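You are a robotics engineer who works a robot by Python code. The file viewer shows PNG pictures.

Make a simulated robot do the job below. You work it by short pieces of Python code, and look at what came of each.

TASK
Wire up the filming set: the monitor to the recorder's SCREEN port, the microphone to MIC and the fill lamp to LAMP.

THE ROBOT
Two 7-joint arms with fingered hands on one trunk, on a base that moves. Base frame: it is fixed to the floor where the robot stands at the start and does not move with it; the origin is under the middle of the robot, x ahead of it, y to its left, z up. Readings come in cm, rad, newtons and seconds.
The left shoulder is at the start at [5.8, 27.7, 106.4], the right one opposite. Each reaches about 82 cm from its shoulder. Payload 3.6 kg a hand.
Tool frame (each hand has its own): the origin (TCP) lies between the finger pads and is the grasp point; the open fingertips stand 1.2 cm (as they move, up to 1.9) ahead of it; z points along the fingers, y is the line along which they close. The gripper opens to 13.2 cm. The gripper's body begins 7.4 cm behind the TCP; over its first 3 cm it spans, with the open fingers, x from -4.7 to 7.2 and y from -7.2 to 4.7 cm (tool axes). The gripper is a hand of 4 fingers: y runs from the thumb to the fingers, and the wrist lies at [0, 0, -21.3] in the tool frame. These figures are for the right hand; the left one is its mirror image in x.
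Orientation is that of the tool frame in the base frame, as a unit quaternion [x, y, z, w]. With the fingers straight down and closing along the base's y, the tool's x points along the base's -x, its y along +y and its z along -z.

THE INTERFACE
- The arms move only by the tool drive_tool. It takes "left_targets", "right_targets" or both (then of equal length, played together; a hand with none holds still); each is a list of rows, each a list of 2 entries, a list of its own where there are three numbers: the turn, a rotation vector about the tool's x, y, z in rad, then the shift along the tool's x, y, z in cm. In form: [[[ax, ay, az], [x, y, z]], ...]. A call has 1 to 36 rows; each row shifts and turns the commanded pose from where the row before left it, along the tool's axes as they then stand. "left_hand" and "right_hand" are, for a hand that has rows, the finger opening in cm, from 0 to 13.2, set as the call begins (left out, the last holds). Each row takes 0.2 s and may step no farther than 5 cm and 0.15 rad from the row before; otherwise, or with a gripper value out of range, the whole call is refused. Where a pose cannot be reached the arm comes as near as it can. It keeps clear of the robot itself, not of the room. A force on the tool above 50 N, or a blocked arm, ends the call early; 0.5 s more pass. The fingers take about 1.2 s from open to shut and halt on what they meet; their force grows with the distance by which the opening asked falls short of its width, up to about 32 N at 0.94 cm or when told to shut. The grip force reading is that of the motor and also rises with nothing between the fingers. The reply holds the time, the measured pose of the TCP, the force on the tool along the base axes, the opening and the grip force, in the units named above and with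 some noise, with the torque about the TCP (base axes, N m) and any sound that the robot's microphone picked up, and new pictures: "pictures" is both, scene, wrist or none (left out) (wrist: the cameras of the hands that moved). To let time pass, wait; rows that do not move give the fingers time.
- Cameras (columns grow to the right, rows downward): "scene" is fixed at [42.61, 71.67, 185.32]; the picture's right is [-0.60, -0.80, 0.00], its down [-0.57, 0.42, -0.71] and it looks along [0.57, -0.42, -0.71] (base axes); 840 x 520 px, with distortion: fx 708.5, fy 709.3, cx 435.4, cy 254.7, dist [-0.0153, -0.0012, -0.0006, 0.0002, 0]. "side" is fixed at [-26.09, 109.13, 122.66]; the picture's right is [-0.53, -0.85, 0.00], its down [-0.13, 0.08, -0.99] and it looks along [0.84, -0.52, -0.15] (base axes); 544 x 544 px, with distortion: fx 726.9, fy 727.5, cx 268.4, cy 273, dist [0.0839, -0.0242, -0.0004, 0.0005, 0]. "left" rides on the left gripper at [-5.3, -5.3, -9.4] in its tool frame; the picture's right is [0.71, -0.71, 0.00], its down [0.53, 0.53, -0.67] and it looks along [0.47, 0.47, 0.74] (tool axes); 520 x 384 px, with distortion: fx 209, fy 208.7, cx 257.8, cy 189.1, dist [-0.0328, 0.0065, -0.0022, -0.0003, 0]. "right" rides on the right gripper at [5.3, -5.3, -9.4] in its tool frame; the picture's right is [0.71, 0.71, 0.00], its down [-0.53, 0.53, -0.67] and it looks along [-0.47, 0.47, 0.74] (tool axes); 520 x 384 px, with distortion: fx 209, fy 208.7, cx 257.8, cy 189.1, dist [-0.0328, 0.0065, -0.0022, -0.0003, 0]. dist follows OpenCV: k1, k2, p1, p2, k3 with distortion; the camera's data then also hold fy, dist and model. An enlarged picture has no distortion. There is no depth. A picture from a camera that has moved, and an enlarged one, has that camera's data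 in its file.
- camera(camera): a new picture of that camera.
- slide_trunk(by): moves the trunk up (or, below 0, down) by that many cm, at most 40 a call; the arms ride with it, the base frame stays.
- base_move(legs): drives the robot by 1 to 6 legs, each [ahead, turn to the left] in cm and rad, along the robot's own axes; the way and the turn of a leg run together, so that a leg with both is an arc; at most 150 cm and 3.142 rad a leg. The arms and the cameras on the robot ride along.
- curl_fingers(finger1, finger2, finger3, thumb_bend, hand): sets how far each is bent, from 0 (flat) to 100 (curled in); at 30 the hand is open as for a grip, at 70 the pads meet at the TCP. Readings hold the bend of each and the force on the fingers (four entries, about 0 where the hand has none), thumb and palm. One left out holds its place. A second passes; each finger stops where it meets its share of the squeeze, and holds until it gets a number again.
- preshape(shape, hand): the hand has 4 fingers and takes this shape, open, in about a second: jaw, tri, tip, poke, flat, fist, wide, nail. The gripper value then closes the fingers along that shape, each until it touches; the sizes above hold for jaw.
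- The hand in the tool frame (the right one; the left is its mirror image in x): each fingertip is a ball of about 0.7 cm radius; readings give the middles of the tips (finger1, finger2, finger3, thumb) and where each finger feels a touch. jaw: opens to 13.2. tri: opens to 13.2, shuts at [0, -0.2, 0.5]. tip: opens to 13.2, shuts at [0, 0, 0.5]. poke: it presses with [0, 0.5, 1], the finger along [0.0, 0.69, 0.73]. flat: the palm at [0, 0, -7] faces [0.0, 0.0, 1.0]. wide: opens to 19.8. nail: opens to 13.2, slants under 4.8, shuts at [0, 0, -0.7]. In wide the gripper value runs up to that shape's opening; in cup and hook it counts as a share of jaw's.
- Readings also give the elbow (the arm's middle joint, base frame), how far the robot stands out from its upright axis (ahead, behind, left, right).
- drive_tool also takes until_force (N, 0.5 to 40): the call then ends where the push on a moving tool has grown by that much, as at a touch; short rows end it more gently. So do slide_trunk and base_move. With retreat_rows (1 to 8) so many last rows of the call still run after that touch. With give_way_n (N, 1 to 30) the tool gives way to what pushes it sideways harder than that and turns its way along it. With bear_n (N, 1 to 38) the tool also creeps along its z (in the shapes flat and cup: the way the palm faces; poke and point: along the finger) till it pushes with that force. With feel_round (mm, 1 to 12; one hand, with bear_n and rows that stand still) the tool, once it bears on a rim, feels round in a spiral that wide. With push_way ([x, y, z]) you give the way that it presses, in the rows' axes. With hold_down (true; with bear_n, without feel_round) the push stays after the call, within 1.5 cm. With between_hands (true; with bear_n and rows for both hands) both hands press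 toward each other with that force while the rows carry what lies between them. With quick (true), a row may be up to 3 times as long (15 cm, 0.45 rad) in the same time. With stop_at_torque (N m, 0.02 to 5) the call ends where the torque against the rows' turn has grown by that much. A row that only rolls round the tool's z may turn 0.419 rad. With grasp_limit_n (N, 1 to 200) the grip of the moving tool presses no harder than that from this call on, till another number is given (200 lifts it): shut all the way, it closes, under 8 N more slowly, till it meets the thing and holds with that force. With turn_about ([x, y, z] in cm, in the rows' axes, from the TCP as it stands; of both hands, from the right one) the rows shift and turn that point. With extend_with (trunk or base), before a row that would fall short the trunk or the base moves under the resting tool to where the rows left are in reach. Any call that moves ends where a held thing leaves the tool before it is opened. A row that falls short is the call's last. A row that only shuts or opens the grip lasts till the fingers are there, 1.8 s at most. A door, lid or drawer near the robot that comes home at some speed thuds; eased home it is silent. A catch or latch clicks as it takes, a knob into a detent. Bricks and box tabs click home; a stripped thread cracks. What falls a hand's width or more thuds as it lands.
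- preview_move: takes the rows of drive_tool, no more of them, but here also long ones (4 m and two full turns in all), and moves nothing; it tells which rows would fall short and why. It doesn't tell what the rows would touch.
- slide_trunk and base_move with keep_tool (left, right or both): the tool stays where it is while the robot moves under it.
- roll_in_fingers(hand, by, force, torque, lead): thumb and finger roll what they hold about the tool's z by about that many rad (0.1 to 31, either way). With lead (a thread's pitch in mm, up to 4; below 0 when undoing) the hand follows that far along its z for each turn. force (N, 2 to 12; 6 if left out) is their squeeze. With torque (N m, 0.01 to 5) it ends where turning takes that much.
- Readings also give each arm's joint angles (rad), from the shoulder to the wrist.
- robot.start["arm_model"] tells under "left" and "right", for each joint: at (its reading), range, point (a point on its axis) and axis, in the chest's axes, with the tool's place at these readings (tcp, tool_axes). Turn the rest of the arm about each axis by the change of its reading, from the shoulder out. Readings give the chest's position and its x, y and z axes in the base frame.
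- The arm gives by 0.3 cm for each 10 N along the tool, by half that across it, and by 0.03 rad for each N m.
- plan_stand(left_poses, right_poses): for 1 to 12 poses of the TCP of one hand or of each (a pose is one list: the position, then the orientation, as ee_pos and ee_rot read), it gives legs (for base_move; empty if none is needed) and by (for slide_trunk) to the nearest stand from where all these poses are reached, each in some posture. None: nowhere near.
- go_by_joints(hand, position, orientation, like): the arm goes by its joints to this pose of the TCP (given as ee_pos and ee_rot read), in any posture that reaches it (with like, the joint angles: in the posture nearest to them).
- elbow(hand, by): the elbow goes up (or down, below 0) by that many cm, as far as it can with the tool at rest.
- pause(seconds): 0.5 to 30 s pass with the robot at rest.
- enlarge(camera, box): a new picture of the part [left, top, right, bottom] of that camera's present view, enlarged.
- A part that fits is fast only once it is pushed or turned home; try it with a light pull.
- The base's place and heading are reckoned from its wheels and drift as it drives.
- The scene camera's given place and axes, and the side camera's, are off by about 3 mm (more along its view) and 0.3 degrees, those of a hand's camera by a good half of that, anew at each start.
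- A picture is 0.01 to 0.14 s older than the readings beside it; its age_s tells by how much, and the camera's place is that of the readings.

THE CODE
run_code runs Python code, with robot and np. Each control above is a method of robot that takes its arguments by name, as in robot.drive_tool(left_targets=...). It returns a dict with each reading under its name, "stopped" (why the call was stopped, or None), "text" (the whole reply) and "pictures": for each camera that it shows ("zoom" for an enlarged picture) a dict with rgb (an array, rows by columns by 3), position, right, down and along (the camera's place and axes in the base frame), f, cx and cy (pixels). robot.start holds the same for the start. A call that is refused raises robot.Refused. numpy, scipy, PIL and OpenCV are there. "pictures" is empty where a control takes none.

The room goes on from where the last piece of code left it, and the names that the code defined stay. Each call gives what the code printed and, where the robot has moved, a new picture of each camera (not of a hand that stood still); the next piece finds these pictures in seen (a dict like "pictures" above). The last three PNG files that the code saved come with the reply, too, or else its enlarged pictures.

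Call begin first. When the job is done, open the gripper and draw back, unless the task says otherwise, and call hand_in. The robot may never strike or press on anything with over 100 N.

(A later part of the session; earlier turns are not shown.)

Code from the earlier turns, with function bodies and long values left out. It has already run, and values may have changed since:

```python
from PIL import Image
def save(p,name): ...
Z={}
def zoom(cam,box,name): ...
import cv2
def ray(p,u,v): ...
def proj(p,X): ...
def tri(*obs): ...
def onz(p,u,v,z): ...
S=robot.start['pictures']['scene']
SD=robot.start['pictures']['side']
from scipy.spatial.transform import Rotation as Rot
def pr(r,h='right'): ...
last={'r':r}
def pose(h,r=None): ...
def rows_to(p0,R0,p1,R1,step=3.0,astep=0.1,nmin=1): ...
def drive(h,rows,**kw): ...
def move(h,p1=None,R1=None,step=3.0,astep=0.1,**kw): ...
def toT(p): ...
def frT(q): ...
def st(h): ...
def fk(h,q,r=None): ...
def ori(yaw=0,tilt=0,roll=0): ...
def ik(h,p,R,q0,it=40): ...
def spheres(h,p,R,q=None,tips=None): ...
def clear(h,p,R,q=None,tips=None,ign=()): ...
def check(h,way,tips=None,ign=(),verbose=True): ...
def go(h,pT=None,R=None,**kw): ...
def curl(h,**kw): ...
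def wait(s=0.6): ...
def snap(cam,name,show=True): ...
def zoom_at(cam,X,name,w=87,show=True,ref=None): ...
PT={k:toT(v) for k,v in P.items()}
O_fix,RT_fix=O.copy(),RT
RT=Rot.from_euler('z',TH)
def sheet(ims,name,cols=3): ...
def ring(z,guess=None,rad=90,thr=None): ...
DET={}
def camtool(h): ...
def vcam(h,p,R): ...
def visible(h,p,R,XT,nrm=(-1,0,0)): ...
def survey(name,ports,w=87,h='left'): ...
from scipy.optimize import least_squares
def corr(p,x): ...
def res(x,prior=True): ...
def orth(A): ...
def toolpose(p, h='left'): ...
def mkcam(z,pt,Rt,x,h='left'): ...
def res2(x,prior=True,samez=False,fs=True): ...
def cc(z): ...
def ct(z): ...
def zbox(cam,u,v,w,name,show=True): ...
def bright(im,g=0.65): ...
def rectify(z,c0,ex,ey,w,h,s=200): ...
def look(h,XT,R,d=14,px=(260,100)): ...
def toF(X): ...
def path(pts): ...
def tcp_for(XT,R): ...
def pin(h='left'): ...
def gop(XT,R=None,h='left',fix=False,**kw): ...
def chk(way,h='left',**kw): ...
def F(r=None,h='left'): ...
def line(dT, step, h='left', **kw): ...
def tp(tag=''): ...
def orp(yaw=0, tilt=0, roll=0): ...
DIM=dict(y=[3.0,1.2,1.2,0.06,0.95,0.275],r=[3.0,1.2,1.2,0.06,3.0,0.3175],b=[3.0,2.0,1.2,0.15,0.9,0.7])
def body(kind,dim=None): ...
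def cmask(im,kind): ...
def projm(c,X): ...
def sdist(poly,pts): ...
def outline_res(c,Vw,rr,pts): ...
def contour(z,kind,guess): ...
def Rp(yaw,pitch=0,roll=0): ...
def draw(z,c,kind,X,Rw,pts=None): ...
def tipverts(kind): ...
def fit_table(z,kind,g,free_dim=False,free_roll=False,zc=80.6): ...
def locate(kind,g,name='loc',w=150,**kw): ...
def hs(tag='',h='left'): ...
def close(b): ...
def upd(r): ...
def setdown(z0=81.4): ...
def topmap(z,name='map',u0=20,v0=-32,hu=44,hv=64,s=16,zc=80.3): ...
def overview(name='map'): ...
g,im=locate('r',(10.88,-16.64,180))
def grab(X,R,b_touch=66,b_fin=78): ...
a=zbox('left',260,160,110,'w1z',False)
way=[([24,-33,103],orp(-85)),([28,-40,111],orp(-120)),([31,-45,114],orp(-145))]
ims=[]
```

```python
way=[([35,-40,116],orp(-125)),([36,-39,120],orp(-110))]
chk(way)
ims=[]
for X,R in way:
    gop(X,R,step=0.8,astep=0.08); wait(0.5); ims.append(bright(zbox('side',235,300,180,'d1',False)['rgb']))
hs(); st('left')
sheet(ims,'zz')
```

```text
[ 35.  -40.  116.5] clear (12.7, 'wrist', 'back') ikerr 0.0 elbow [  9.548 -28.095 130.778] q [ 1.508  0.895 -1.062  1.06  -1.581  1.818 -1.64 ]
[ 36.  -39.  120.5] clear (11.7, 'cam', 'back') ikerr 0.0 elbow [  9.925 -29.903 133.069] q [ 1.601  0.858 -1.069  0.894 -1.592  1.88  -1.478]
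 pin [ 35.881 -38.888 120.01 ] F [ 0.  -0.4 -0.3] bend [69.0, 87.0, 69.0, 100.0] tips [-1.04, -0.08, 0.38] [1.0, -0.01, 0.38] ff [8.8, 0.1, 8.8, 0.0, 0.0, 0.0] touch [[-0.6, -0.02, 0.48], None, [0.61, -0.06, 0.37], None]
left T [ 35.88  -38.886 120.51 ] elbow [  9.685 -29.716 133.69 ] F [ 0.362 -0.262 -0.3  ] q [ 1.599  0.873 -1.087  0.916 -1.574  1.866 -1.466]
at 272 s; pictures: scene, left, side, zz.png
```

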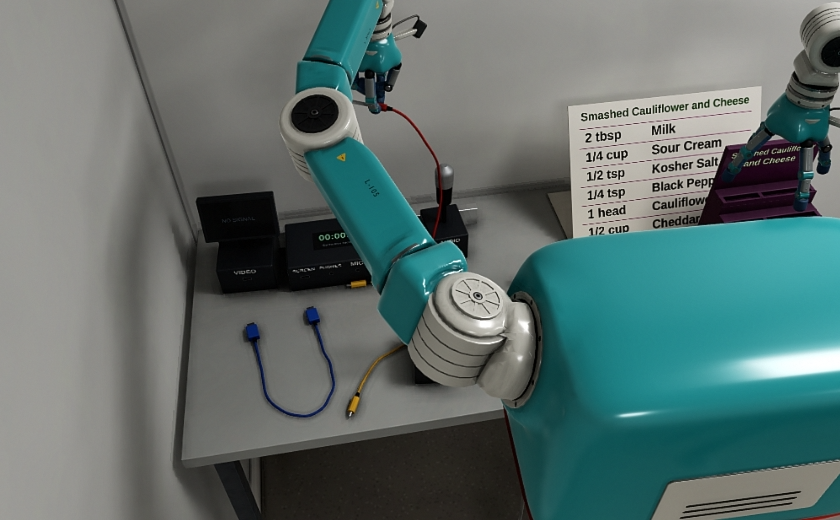

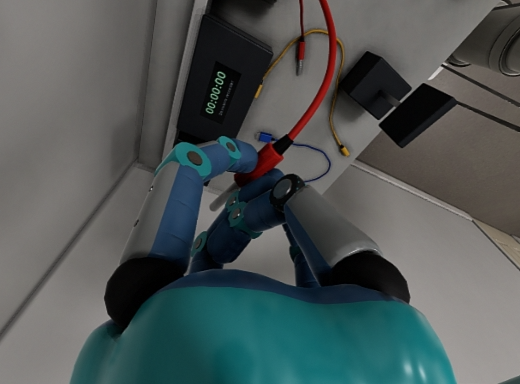

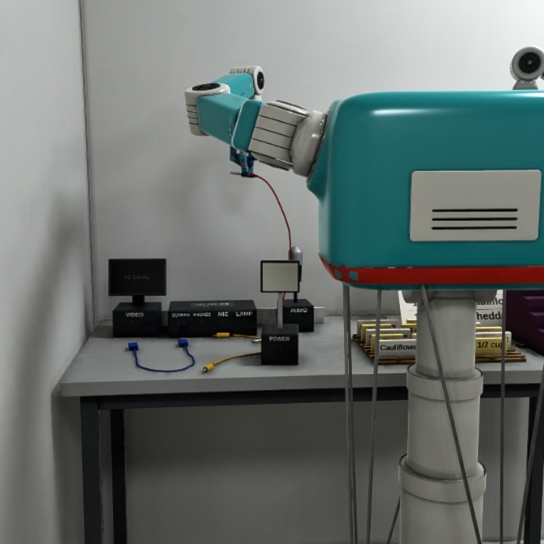

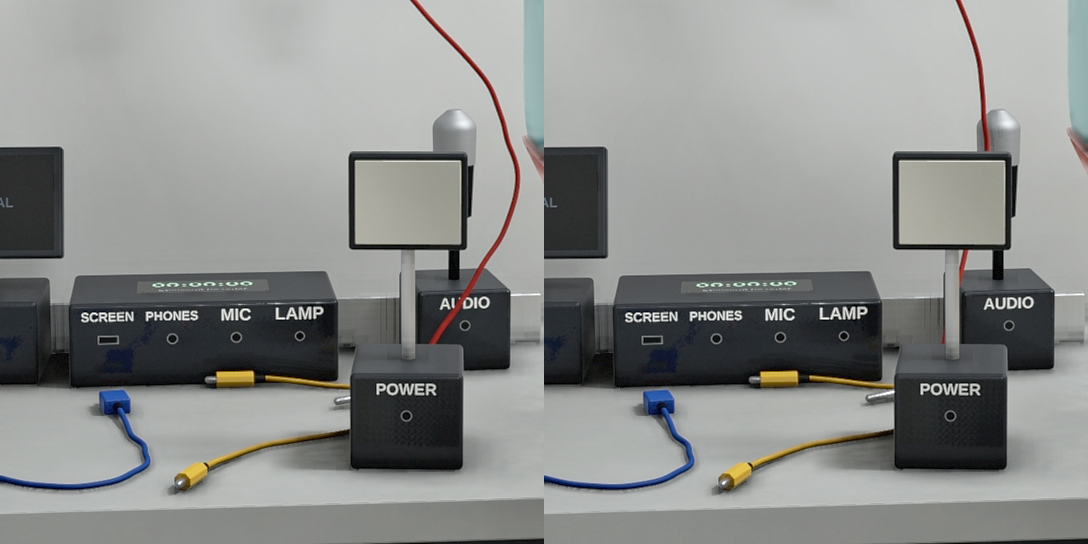

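```python
way=[([31,-38,110],orp(-100)),([28.5,-37,100],orp(-95)),([27.5,-37,91],orp(-95))]
chk(way)
ims=[]
for X,R in way:
    gop(X,R,step=0.8,astep=0.08); wait(0.5); ims.append(bright(snap('left','w1',False)['rgb']))
hs(); st('left')
sheet(ims,'zz')
```

```text
[ 31.  -38.  110.5] clear (12.5, 'cam', 'back') ikerr 0.0 elbow [  6.597 -22.822 128.237] q [ 1.333  1.053 -1.069  1.378 -1.56   1.693 -1.087]
[ 28.5 -37.  100.5] clear (9.7, 'cam', 'mic') ikerr 0.0 elbow [  4.713 -20.625 123.887] q [ 1.14   1.083 -1.112  1.51  -1.645  1.506 -0.954]
[ 27.5 -37.   91.5] clear (5.8, 'tip0', 'rec') ikerr 0.0 elbow [  4.287 -21.112 119.653] q [ 1.011  1.015 -1.171  1.466 -1.747  1.348 -0.955]
 pin [ 27.67  -37.016  90.95 ] F [ 0.3 -0.1 -0.4] bend [69.0, 87.0, 70.0, 100.0] tips [-0.99, -0.01, 0.31] [1.0, -0.01, 0.38] ff [8.6, 0.0, 8.4, 0.1, 0.0, 0.1] touch [[-0.54, 0.02, 0.47], None, [0.52, -0.05, 0.47], None]
left T [ 27.669 -37.017  91.45 ] elbow [  4.561 -21.324 120.22 ] F [ 0.053 -0.536 -0.5  ] q [ 1.038  1.023 -1.211  1.473 -1.728  1.33  -0.942]
at 283 s; pictures: scene, left, side, zz.png
```

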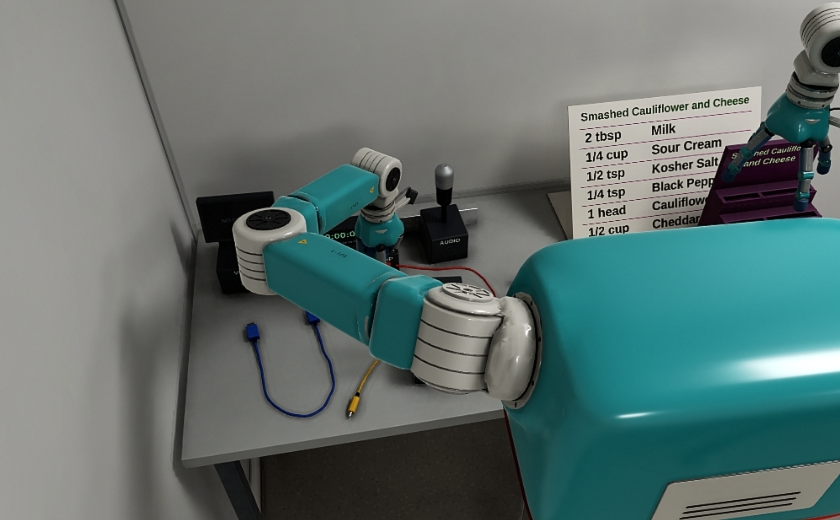

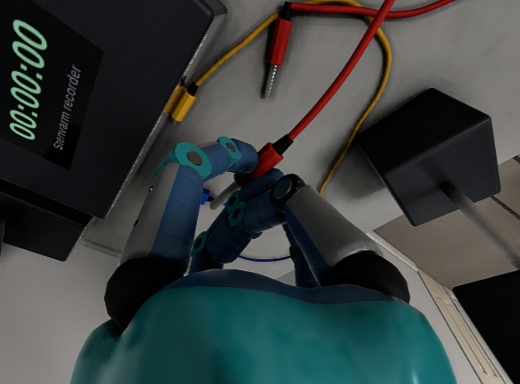

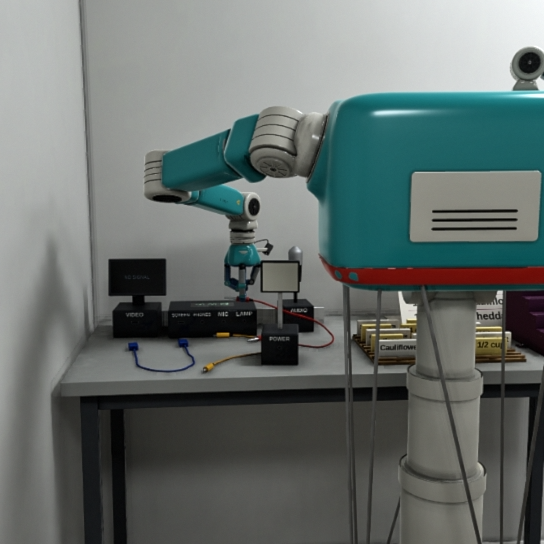

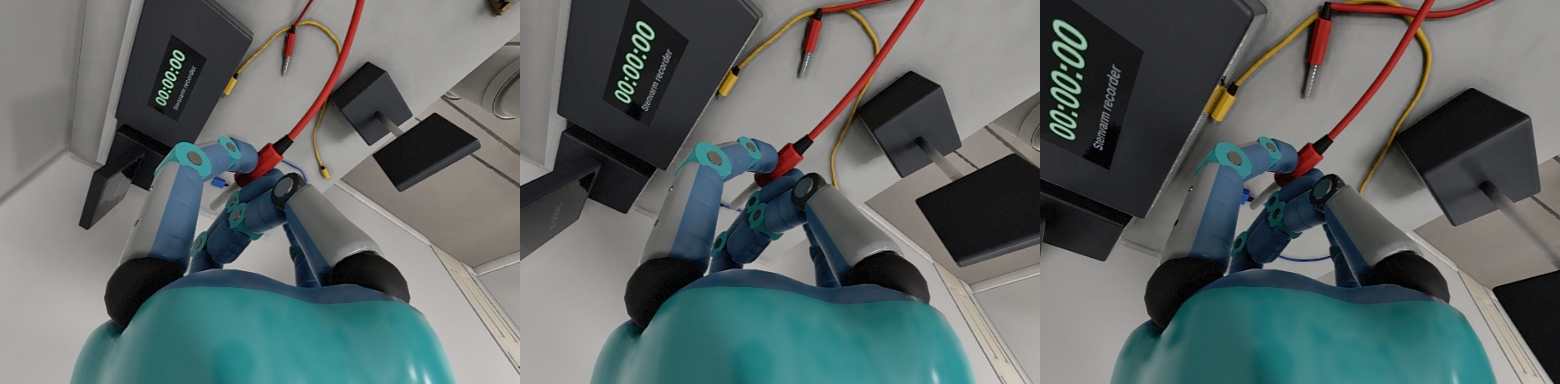

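```python
way=[([23.5,-32.5,86],orp(-95)),([23.5,-32.5,82],orp(-95))]
chk(way)
for X,R in way: gop(X,R,step=0.8,astep=0.08)
wait(0.5); snap('left','w1')
setdown(); line([0,0,4],0.5)
R=orp(-45,0,0)*Rot.from_rotvec(np.radians(22)*np.array([1,-1,0])/np.sqrt(2))
OV=(look('left',[23,-36,80],R,42,(260,80)),R); print(OV[0]); 
if check('left',[([22,-31,95],orp(-60,5)),OV])>2:
    go('left',[22,-31,95],orp(-60,5)); im=overview()
```

```text
[ 23.5 -32.5  86.5] clear (5.4, 'tip2', 'table') ikerr 0.0 elbow [  0.984 -18.114 118.946] q [ 0.892  1.119 -1.234  1.54  -1.772  1.194 -0.982]
[ 23.5 -32.5  82.5] clear (1.4, 'tip2', 'table') ikerr 0.0 elbow [  1.265 -19.198 116.716] q [ 0.85   1.05  -1.257  1.446 -1.807  1.129 -1.009]
STOPPED: stopped in row 6 (left hand): the held thing left the tool; the commanded pose is now the measu
move err 1.14 0.003
STOPPED: stopped in row 4 (left hand): the force on the tool changed by as much as was asked; the comman
down pin [ 23.629 -32.527  81.44 ] F [ 0.1 -0.7  2.6] bend [73.0, 87.0, 73.0, 100.0] tips [-0.45, -0.02, -0.03] [0.38, -0.03, 0.0] ff [0.0, 0.0, 0.0, 0.0, 0.0, 0.0] touch None
open pin [ 23.471 -32.508  81.48 ] F [-0.1 -0.2  1.2] bend [62.0, 87.0, 61.0, 100.0] tips [-2.04, 0.04, 0.48] [2.18, 0.02, 0.52] ff [0.0, 0.0, 0.0, 0.1, 0.0, 0.0] touch None
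[ 13.851 -35.558 110.215]
[ 22. -31.  95.] clear (6.4, 'tip2', 'table') ikerr 0.0 elbow [ -2.616 -14.529 123.695] q [ 0.891  1.336 -1.101  1.748 -1.64   1.238 -0.393]
[ 13.851 -35.558 110.215] clear (4.3, 'kn2', 'lamph') ikerr 0.0 elbow [-10.32  -11.778 133.13 ] q [ 1.002  1.717 -0.904  2.457 -1.741  1.27   0.363]
at 298 s; pictures: scene, left, side, w1.png, map.png
```

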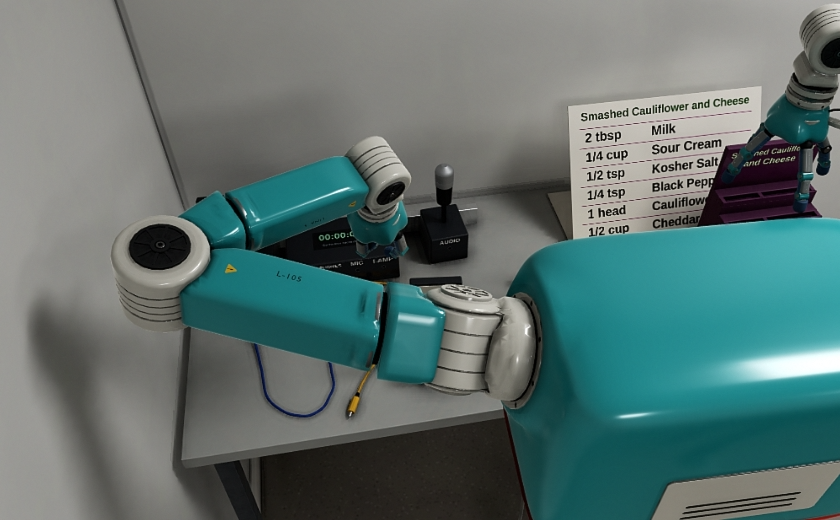

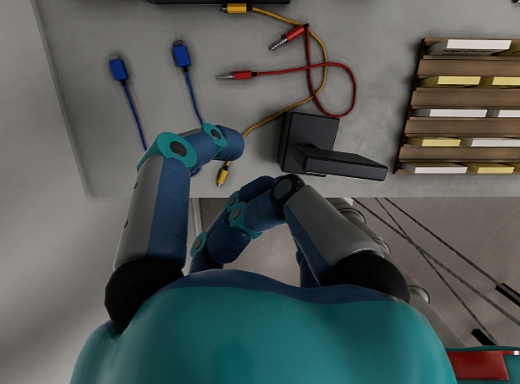

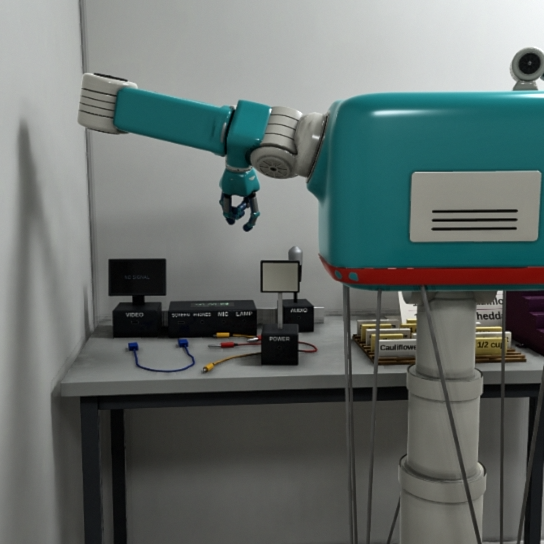

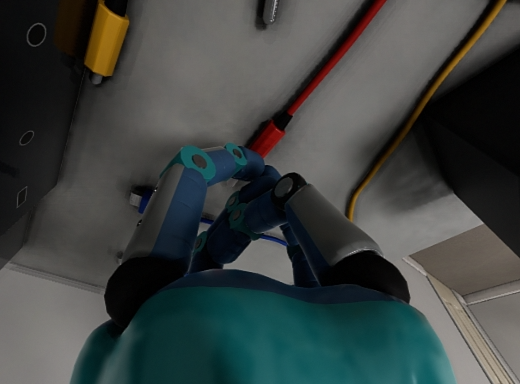

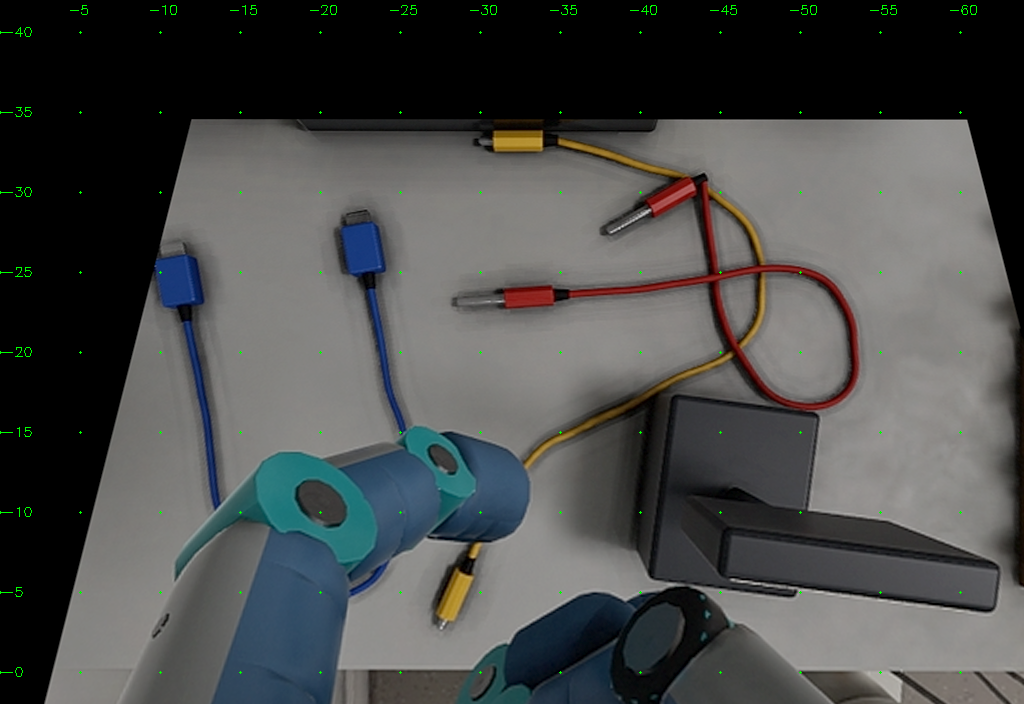

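```python
r=upd(robot.elbow(hand='left',by=-10)); st('left')
curl('left',finger1=59,finger3=59); hs()
gb=np.array([24.38,-11.31,10])
way=[([18,-22,100],orp(-20,20)),([22.5,-12,86],orp(10,25)),([gb[0],gb[1],80.8],orp(10,25)),([27,-11,84],orp(-2.9,25)),([33.87,-10.9,84],orp(-2.9,25))]
chk(way,ign=('table',))
```

```text
left T [ 13.714 -35.635 110.19 ] elbow [ -8.842 -11.842 123.51 ] F [-0.224 -0.004 -0.3  ] q [ 0.501  1.436 -0.236  2.435 -1.787  1.613  0.297]
 pin [ 13.949 -35.646 109.746] F [0.1 0.1 0. ] bend [59.0, 87.0, 59.0, 100.0] tips [-2.44, 0.0, 0.49] [2.49, 0.0, 0.56] ff [0.1, 0.1, 0.0, 0.0, 0.0, 0.0] touch None
[ 17.839 -21.942 100.47 ] clear (2.6, 'elbow', 'wall') ikerr 0.0 elbow [-16.338  -9.92  120.671] q [-0.021  1.426 -0.023  1.954 -1.755  1.232  0.092]
[ 22.292 -12.037  86.453] clear (2.9, 'elbow', 'wall') ikerr 0.0 elbow [-14.927 -13.037 111.533] q [ 0.059  1.126 -0.205  1.515 -2.154  0.996  0.34 ]
[ 24.172 -11.347  81.253] clear (3.3, 'cam', 'wall') ikerr 0.0 elbow [-12.353 -15.283 108.742] q [ 0.16   1.01  -0.282  1.286 -2.179  0.905  0.224]
[ 26.789 -10.989  84.453] clear (3.1, 'cam', 'wall') ikerr 0.0 elbow [ -9.979 -14.985 110.57 ] q [ 0.263  1.052 -0.296  1.183 -1.966  0.944 -0.141]
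[ 33.659 -10.889  84.453] clear (0.4, 'tip0', 'monb') ikerr 0.01 elbow [ -1.871 -19.481 110.976] q [ 0.576  0.909 -0.364  0.753 -1.963  0.955 -0.35 ]
at 301 s; pictures: scene, side
```

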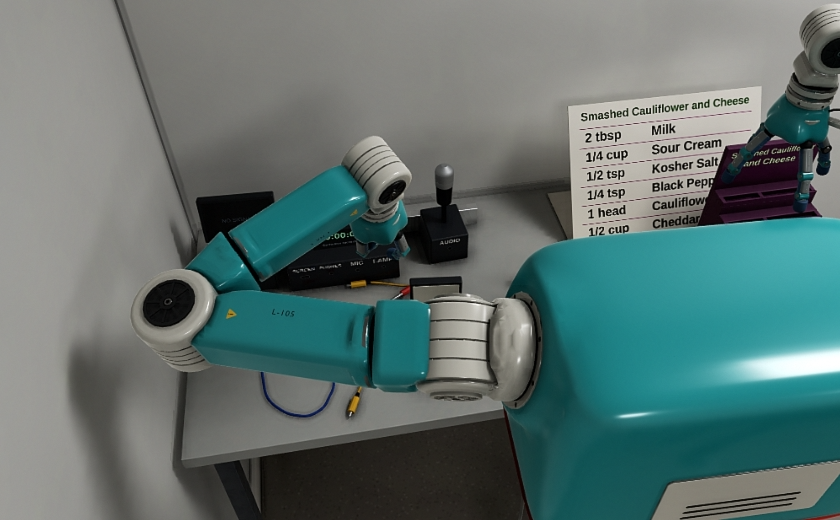

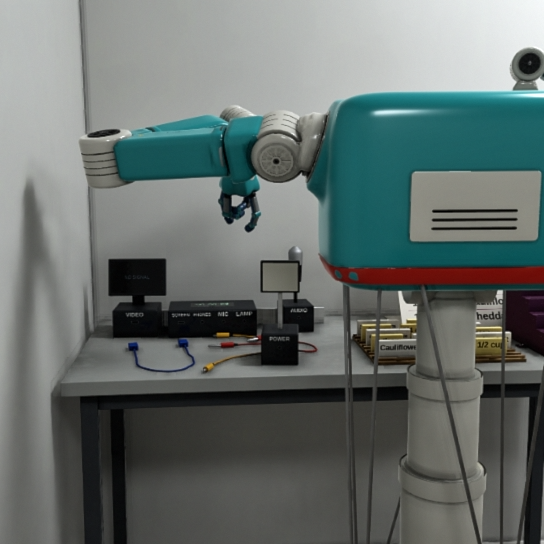

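```python
XS={'side':np.zeros(6),'scene':np.zeros(6)}
def fixcam(z,x=None):
    q=dict(z); Q=RT*RT_fix.inv(); q['position']=frT(toF(z['position']))
    q['right'],q['down'],q['along']=Q.apply(orth([z['right'],z['down'],z['along']])); return corr(q,XS[z['cam']] if x is None else x)
_cc=cc
def cc(z):
    if isinstance(z,str): z=Z[z]
    return fixcam(z) if z.get('cam') in('side','scene') else _cc(z)
SD=dict(SD);SD['cam']='side'; S=dict(S);S['cam']='scene'
def zside(XT,name,w=91,show=False,cam='side'):
    u,v=proj(cc(SD if cam=='side' else S),frT(XT)); return zbox(cam,u,v,w,name,show)
SO=[]
for n in ['video','screen','phones','mic','lamp']:
    for k,off in enumerate([(0,0,0),(0,2,-2)]):
        z=zside(PT[n]+off,'sd_%s%d'%(n,k)); b=ring(z,proj(cc(z),frT(PT[n])),rad=40); SO.append((z,n,b[1]))
def rs(x): return np.r_[np.concatenate([(proj(fixcam(z,x),frT(PT[n]))-uv)/0.3 for z,n,uv in SO]),x[:3]/0.6,x[3:]/0.006]
s=least_squares(rs,np.zeros(6),x_scale='jac'); XS['side']=s.x; print(s.x, s.fun[:20]*0.3)
for n in ['audio','power']:
    z=zside(PT[n],'sd_'+n); b=ring(z,proj(cc(z),frT(PT[n])),rad=40); DET[('sd',n)]=b
    o,d=ray(cc(z),*b[1]); o=toT(o); d=RT.inv().apply(d); print(n,o+d*(PT[n][0]-o[0])/d[0],o+d*(83.97-o[2])/d[2],PT[n])
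print(toT(cc(SD)['position']))
```

```text
[-0.095  0.059 -0.018 -0.001 -0.003  0.001] [ 0.01   0.095 -0.06  -0.134  0.227  0.113 -0.025 -0.11  -0.063 -0.034 -0.25  -0.054  0.186  0.178  0.091  0.163 -0.048 -0.099 -0.069 -0.118]
audio [ 36.998 -51.869  83.844] [ 36.417 -51.789  83.97 ] [ 36.998 -51.978  83.97 ]
power [  7.502 -43.708  83.809] [  6.88 -43.64  83.97] [  7.502 -43.869  83.939]
[-142.326  -27.275  122.605]
at 301 s; pictures: 448_zoom.png, 449_zoom.png, 450_zoom.png
```

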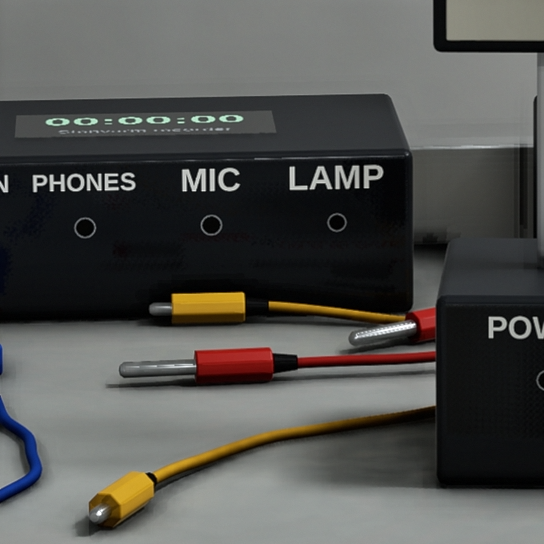

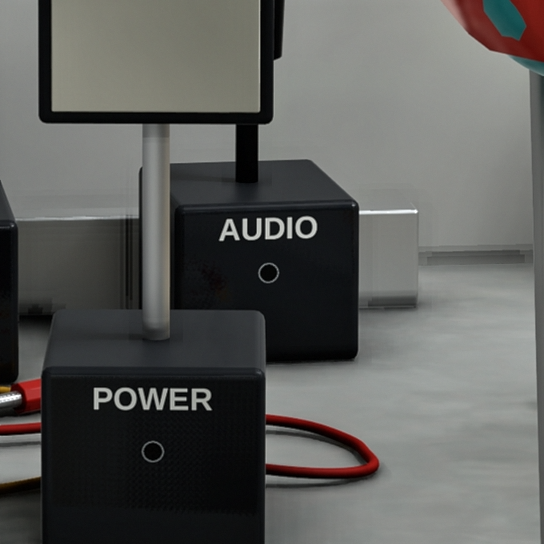

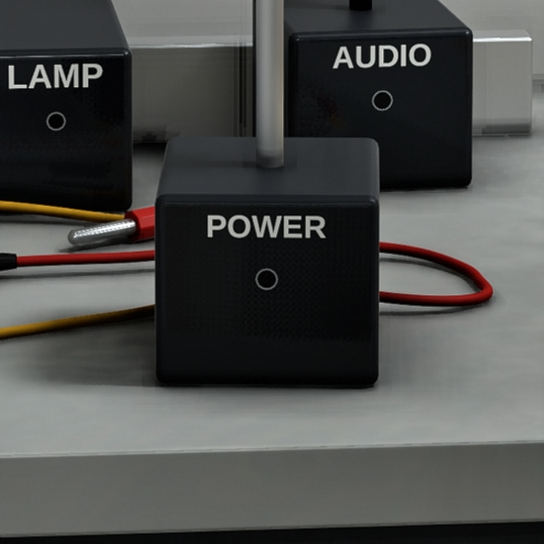

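```python
PT['audio']=np.array([36.6,-51.82,83.97]); PT['power']=np.array([7.1,-43.66,83.97])
gop(*way[0]); st('left'); gop(*way[1]); wait(0.5); st('left')
g,im=locate('b',gb); sheet([im],'zz')
```

```text
left T [ 17.833 -21.698 100.47 ] elbow [-16.203  -9.744 120.53 ] F [0.089 0.046 0.5  ] q [-0.037  1.415  0.005  1.957 -1.756  1.246  0.086]
left T [ 22.288 -12.107  86.56 ] elbow [-15.122 -13.184 111.13 ] F [0.706 0.593 0.3  ] q [ 0.049  1.126 -0.192  1.527 -2.164  1.004  0.34 ]
plug [ 24.273 -11.339  10.267] res 1.05
at 304 s; pictures: scene, left, side, zz.png
```

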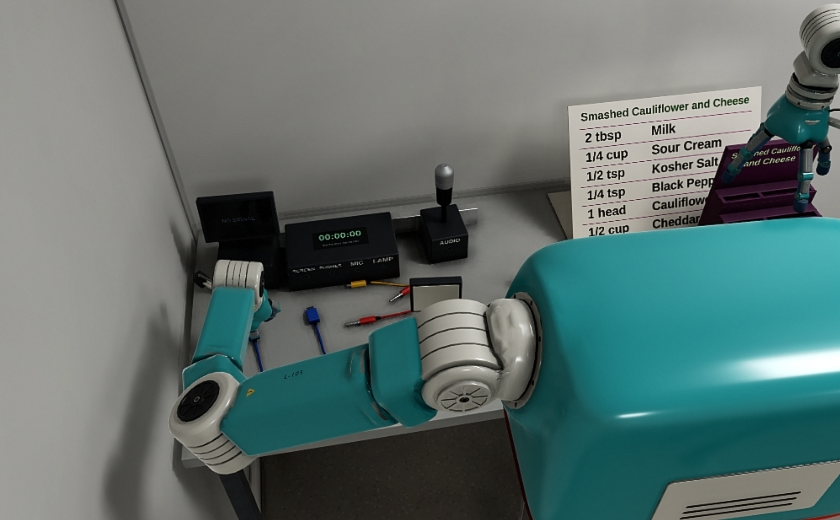

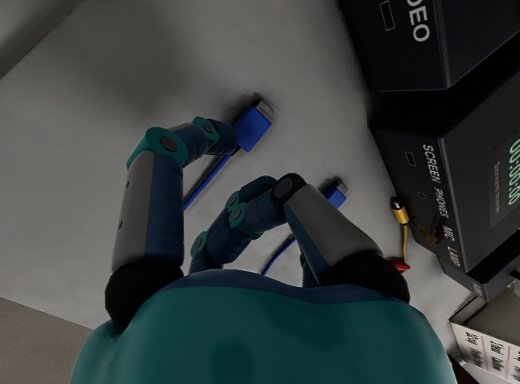

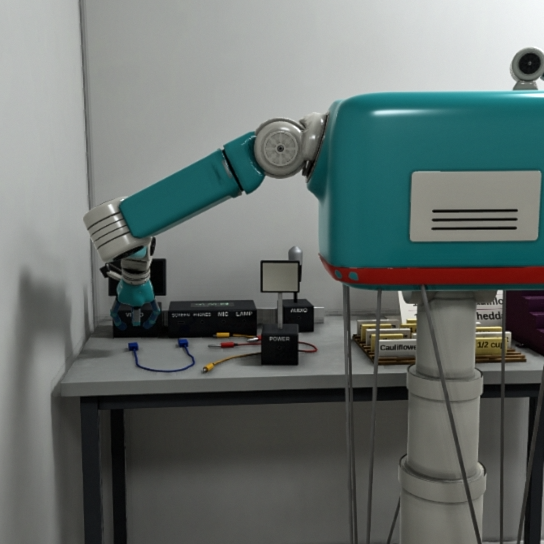

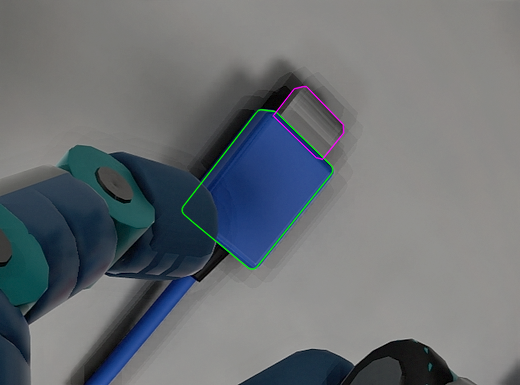

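```python
def grab(X,R,bs=(66,70),back=0.04):
    gop([X[0],X[1],81.5],R,step=1.0); wait(0.5); p=pin(); line([X[0]-p[0],X[1]-p[1],81.25-p[2]],0.3); hs('over')
    line([0,0,-0.9],0.04,until_force=1.5); hs('table')
    line([0,0,back],0.1)
    for b in bs: close(b)
    wait(0.5); hs()
grab([24.28,-11.33],orp(10,25),(63,70))
line([0,0,0.6],0.2); hs(); line([0,0,2.4],0.5); wait(0.5); hs()
a=zbox('left',270,150,110,'w1z',False); b=zside(pin(),'d1'); sheet([bright(a['rgb']),bright(b['rgb'])],'zz')
```

```text
over pin [ 24.312 -11.317  81.326] F [0.5 0.1 0.7] bend [59.0, 87.0, 59.0, 100.0] tips [-2.44, 0.0, 0.49] [2.49, 0.0, 0.56] ff [0.0, 0.1, 0.0, 0.0, 0.0, 0.1] touch None
STOPPED: stopped in row 14 (left hand): the force on the tool changed by as much as was asked; the comma
table pin [ 24.168 -11.3    80.876] F [0.7 0.7 0.3] bend [59.0, 87.0, 59.0, 100.0] tips [-2.59, 0.03, 0.36] [2.53, 0.0, 0.46] ff [0.0, 0.0, 0.2, 0.1, 0.0, 0.0] touch None
63 pin [ 24.176 -11.252  80.806] F [-0.1  0.1  0.1] bend [63.0, 87.0, 63.0, 100.0] tips [-1.93, 0.02, 0.45] [1.78, 0.05, 0.52] ff [0.1, 0.0, 0.1, 0.1, 0.1, 0.0] touch None
70 pin [ 24.268 -11.338  81.327] F [-1.6 -0.1  3.7] bend [63.0, 87.0, 63.0, 100.0] tips [-1.38, 0.02, 0.98] [1.48, -0.02, 0.99] ff [9.1, 0.0, 7.1, 0.1, 0.1, 0.1] touch [[-1.17, 0.08, 1.16], None, [1.14, -0.05, 1.1], None]
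 pin [ 24.268 -11.339  81.326] F [-2.9 -0.4  7.2] bend [63.0, 87.0, 63.0, 100.0] tips [-1.38, 0.02, 0.98] [1.48, -0.02, 0.99] ff [8.9, 0.1, 7.2, 0.0, 0.0, 0.0] touch [[-1.19, 0.14, 1.17], None, [1.06, 0.07, 1.09], None]
 pin [ 24.16  -11.328  81.506] F [-0.2  0.6 -1. ] bend [62.0, 87.0, 63.0, 100.0] tips [-1.38, 0.02, 0.98] [1.48, -0.02, 0.99] ff [5.5, 0.0, 5.4, 0.1, 0.0, 0.0] touch [[-1.17, 0.08, 1.02], None, [1.0, -0.07, 0.99], None]
 pin [ 24.104 -11.177  83.966] F [-0.4  0.1  0.2] bend [62.0, 87.0, 63.0, 100.0] tips [-1.38, 0.02, 0.98] [1.48, -0.02, 0.99] ff [5.3, 0.0, 5.4, 0.0, 0.1, 0.0] touch [[-1.19, 0.02, 1.01], None, [0.99, -0.02, 1.01], None]
at 316 s; pictures: scene, left, side, zz.png
```

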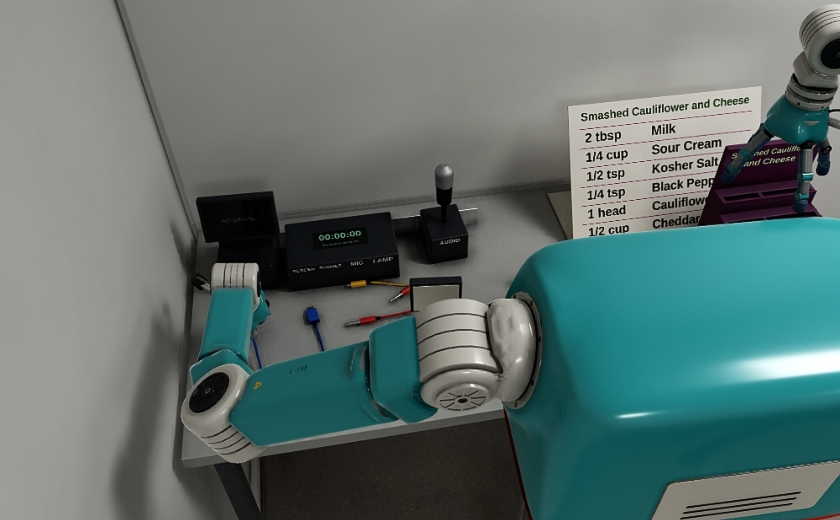

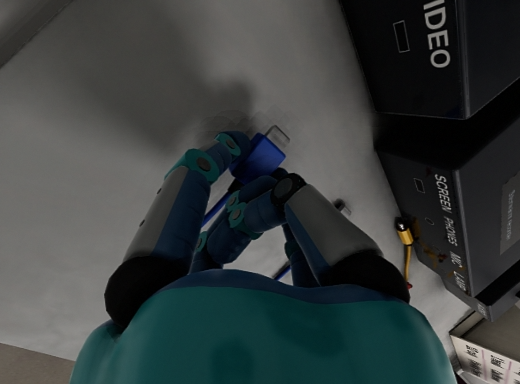

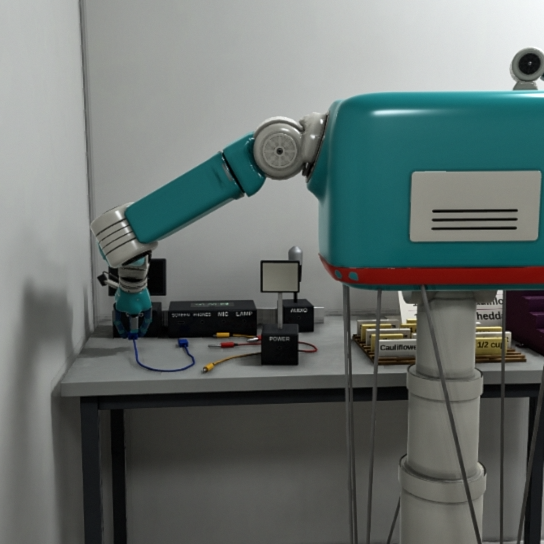

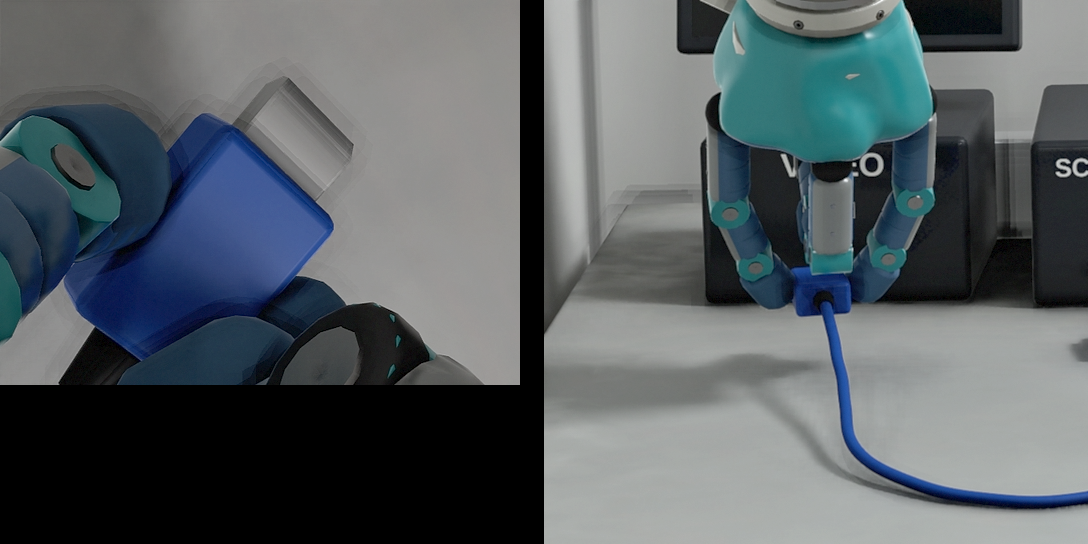

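```python
close(73); wait(0.5); hs(); close(76); wait(0.5); hs()
PY=dict(video=-2.9,screen=-0.25,mic=-0.25,lamp=-0.25,audio=5,power=-8)
def axis(n): return Rp(PY[n]).apply([1,0,0])
gop(PT['video']-axis('video')*5.5+[0,0,0.2],orp(PY['video'],25),step=0.6); wait(0.8); hs()
def mask_pts(z,kind,c,X,Rw):
    m=cmask(z['rgb'],kind); m=cv2.morphologyEx(m,cv2.MORPH_OPEN,np.ones((3,3),np.uint8)); m=cv2.morphologyEx(m,cv2.MORPH_CLOSE,np.ones((3,3),np.uint8))
    cs,_=cv2.findContours(m,cv2.RETR_EXTERNAL,cv2.CHAIN_APPROX_NONE); cs=[q[:,0,:] for q in cs if cv2.contourArea(q)>40]
    if not cs: return np.zeros((0,2))
    pts=np.vstack(cs).astype(float); H,W=m.shape; pts=pts[(pts[:,0]>1)&(pts[:,0]<W-2)&(pts[:,1]>1)&(pts[:,1]<H-2)]
    Vb,rr=body(kind); d=outline_res(c,X+Rw.apply(Vb),rr,pts); s=c['f']/((X-c['position'])@c['along'])
    return pts[np.abs(d)<0.6*s]
def fit_held(kind,zs,tilt,g=None,extra=(),verbose=True):
    # unknown: centre (table frame), yaw, pitch, roll
    pt,Rt=toolpose(zs[0])[:2]; r=last['r']; mid=(np.array(r['left_fingertips'][0])+np.array(r['left_fingertips'][2]))/2
    X0=toT(pt+Rt.apply(mid+[0,0,0.1])); Rn=RT.inv()*Rt*orp(0,tilt).inv()*RT; e0=Rn.as_euler('ZYX',degrees=True); x0=np.r_[X0,e0[0],-e0[1],e0[2]]
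    x=x0.copy() if g is None else np.array(g); cams=[cc(z) for z in zs]; Vb,rr=body(kind)
    for it,fs in enumerate([0.12,0.04,0.015,0.012]):
        P_=[mask_pts(z,kind,c,frT(x[:3]),RT*Rp(*x[3:])) for z,c in zip(zs,cams)]; P_=[p[::max(1,len(p)//200)] for p in P_]
        def f(x):
            out=[]
            for c,pts in zip(cams,P_):
                if len(pts)==0: continue
                s=c['f']/((frT(x[:3])-c['position'])@c['along']); d=(outline_res(c,frT(x[:3])+(RT*Rp(*x[3:])).apply(Vb),rr,pts)+0.5)/s/fs
                w=np.where(d<0,np.sqrt(np.log1p(np.minimum(d*d,25)*1.0))*np.sign(d),np.sqrt(np.log1p(d*d))*np.sign(d)); out.append(w*0.5)
            for k,loc,uv,sg in extra:
                c=cams[k]; out.append((projm(c,frT(x[:3])+(RT*Rp(*x[3:])).apply(loc))[0][0]-uv)/sg)
            dl=Rn.inv().apply(x[:3]-x0[:3]); out.append(np.r_[dl/[0.5,0.15,0.25],(x[3:]-x0[3:])/[3,8,6]]); return np.concatenate(out)
        s=least_squares(f,x,x_scale=[1,1,1,30,30,30],diff_step=None); x=s.x
    sd=np.sqrt(np.diag(np.linalg.pinv(s.jac.T@s.jac)))
    if verbose: print('plug',x,'sd',sd,'nominal',x0)
    ims=[draw(z,c,kind,frT(x[:3]),RT*Rp(*x[3:])) for z,c in zip(zs,cams)]
    return x,ims
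def tipof(kind,x): return x[:3]+Rp(*x[3:]).apply([1.5+DIM[kind][4],0,0])
def measure(kind,tilt,port=None,px=(272,148),w=120,side=True,**kw):
    a=zbox('left',px[0],px[1],w,'hw',False); zs=[a]
    if side: zs.append(zside(pin(),'hs',w=60))
    x,ims=fit_held(kind,zs,tilt,**kw)
    if port:
        Rq=Rp(PY[port]); print('tip rel. port (along,left,up)',Rq.inv().apply(tipof(kind,x)-PT[port]),'angles rel',x[3]-PY[port],x[4],x[5])
    return x,ims
x_,ims=measure('b',25,'video'); sheet(ims,'zz')
```

```text
73 pin [ 24.108 -11.186  83.956] F [-0.   0.4 -0. ] bend [63.0, 87.0, 63.0, 100.0] tips [-1.47, 0.0, 0.88] [1.53, 0.09, 0.86] ff [4.5, 0.0, 4.6, 0.1, 0.1, 0.0] touch [[-1.12, -0.02, 0.88], None, [0.94, 0.02, 0.88], None]
 pin [ 24.108 -11.186  83.956] F [-0.2 -0.1 -0.1] bend [63.0, 87.0, 63.0, 100.0] tips [-1.47, 0.0, 0.88] [1.53, 0.09, 0.86] ff [4.6, 0.0, 4.7, 0.0, 0.1, 0.0] touch [[-1.11, 0.02, 0.96], None, [0.98, 0.0, 0.93], None]
76 pin [ 24.108 -11.186  83.956] F [-0.  -0.2 -0.3] bend [63.0, 87.0, 64.0, 100.0] tips [-1.51, -0.05, 0.76] [1.55, -0.02, 0.82] ff [7.2, 0.1, 7.3, 0.0, 0.0, 0.1] touch [[-1.09, 0.05, 0.8], None, [1.0, -0.05, 0.83], None]
 pin [ 24.108 -11.186  83.956] F [ 0.2 -0.3 -0.2] bend [63.0, 87.0, 64.0, 100.0] tips [-1.51, -0.05, 0.76] [1.55, -0.02, 0.82] ff [7.2, 0.1, 7.2, 0.0, 0.0, 0.0] touch [[-1.11, -0.04, 0.78], None, [0.97, -0.02, 0.84], None]
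 pin [ 29.848 -10.899  84.188] F [-0.   0.1 -0.2] bend [63.0, 87.0, 64.0, 100.0] tips [-1.51, -0.05, 0.76] [1.55, -0.02, 0.82] ff [7.3, 0.1, 7.2, 0.1, 0.2, 0.1] touch [[-1.09, 0.11, 0.81], None, [0.99, 0.04, 0.77], None]
plug [ 30.172 -10.896  83.538  -0.891   3.924  -5.213] sd [0.007 0.006 0.009 0.284 0.309 0.831] nominal [ 30.068 -10.929  83.786  -2.948   0.338  -0.099]
tip rel. port (along,left,up) [-2.802 -0.111 -0.271] angles rel 2.009422955188489 3.9236697623731445 -5.21251469099406
at 323 s; pictures: scene, left, side, zz.png
```

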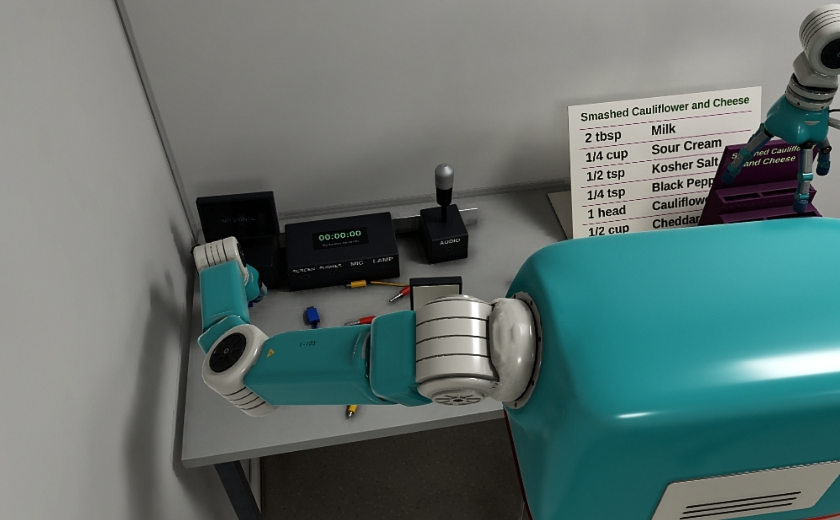

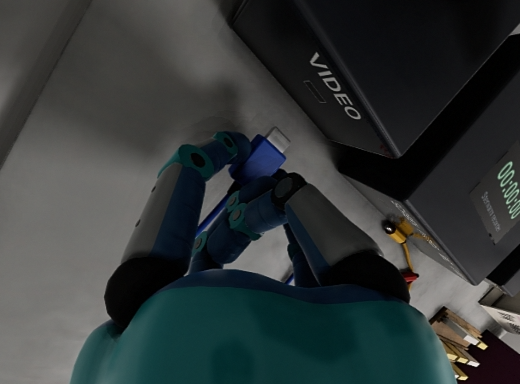

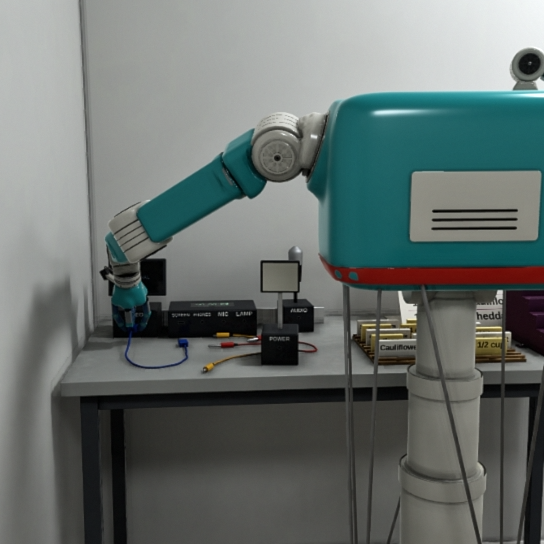

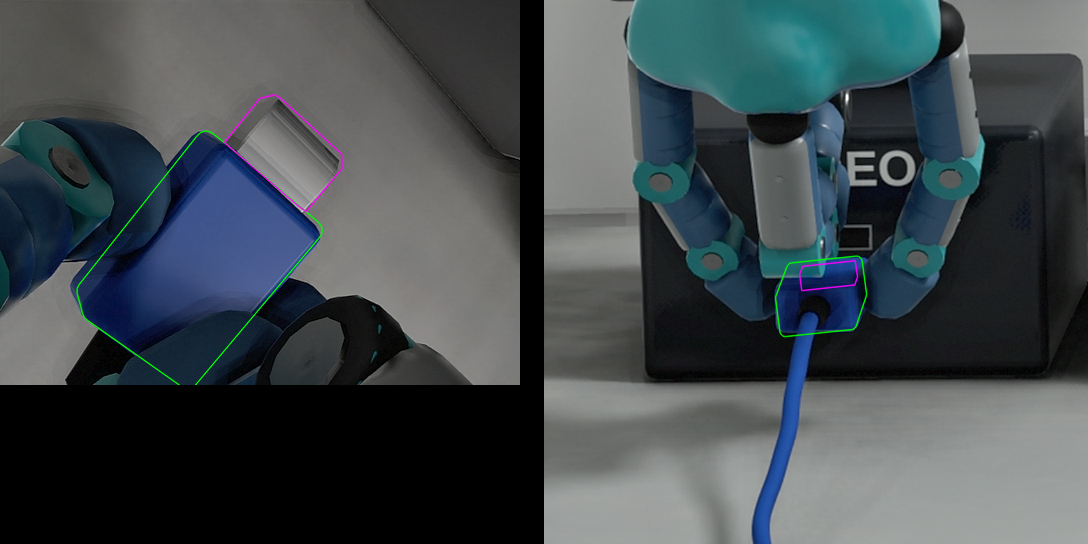

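```python
def cmask(im,kind):
    im=cv2.GaussianBlur(np.asarray(im).astype(np.float32),(0,0),0.8); R_,G,B=im[...,0],im[...,1],im[...,2]; s=R_+G+B+12
    if kind=='y': ok=(((R_+G)/2-B)/s>0.16)&(G>0.5*R_)&(R_>22)
    elif kind=='r': ok=((R_-(G+B)/2)/s>0.22)&(G<0.5*R_)&(R_>16)
    else: ok=(B-1.9*G>1)&(B>14)
    return ok.astype(np.uint8)
def showfit(kind,zs,x,scale=(1,2.5)):
    out=[]
    for z,sc in zip(zs,scale):
        c=cc(z); im=draw(z,c,kind,frT(x[:3]),RT*Rp(*x[3:])); raw=np.ascontiguousarray(bright(z['rgb'],0.55))
        for p in mask_pts(z,kind,c,frT(x[:3]),RT*Rp(*x[3:]))[::2].astype(int): im[p[1],p[0]]=(255,255,0)
        if sc>1:
            u,v=proj(c,frT(x[:3])); h=int(384/sc/2); u=int(np.clip(u,h,544-h)); v=int(np.clip(v,h,544-h))
            im,raw=[cv2.resize(i[v-h:v+h,u-h:u+h],(384,384),interpolation=cv2.INTER_CUBIC) for i in (im,raw)]
        out+=[im[:384]] if sc==1 else [im,raw]
    Image.fromarray(np.hstack(out)).save('zz.png')
x_,ims=fit_held('b',[Z['hw'],Z['hs']],25); showfit('b',[Z['hw'],Z['hs']],x_)
print(Z['hs']['f'])
```

```text
plug [ 30.097 -11.009  83.594  -7.694   5.026  -3.484] sd [0.007 0.005 0.005 0.245 0.199 0.419] nominal [ 30.068 -10.929  83.786  -2.948   0.338  -0.099]
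6612.0
at 323 s; pictures: zz.png
```

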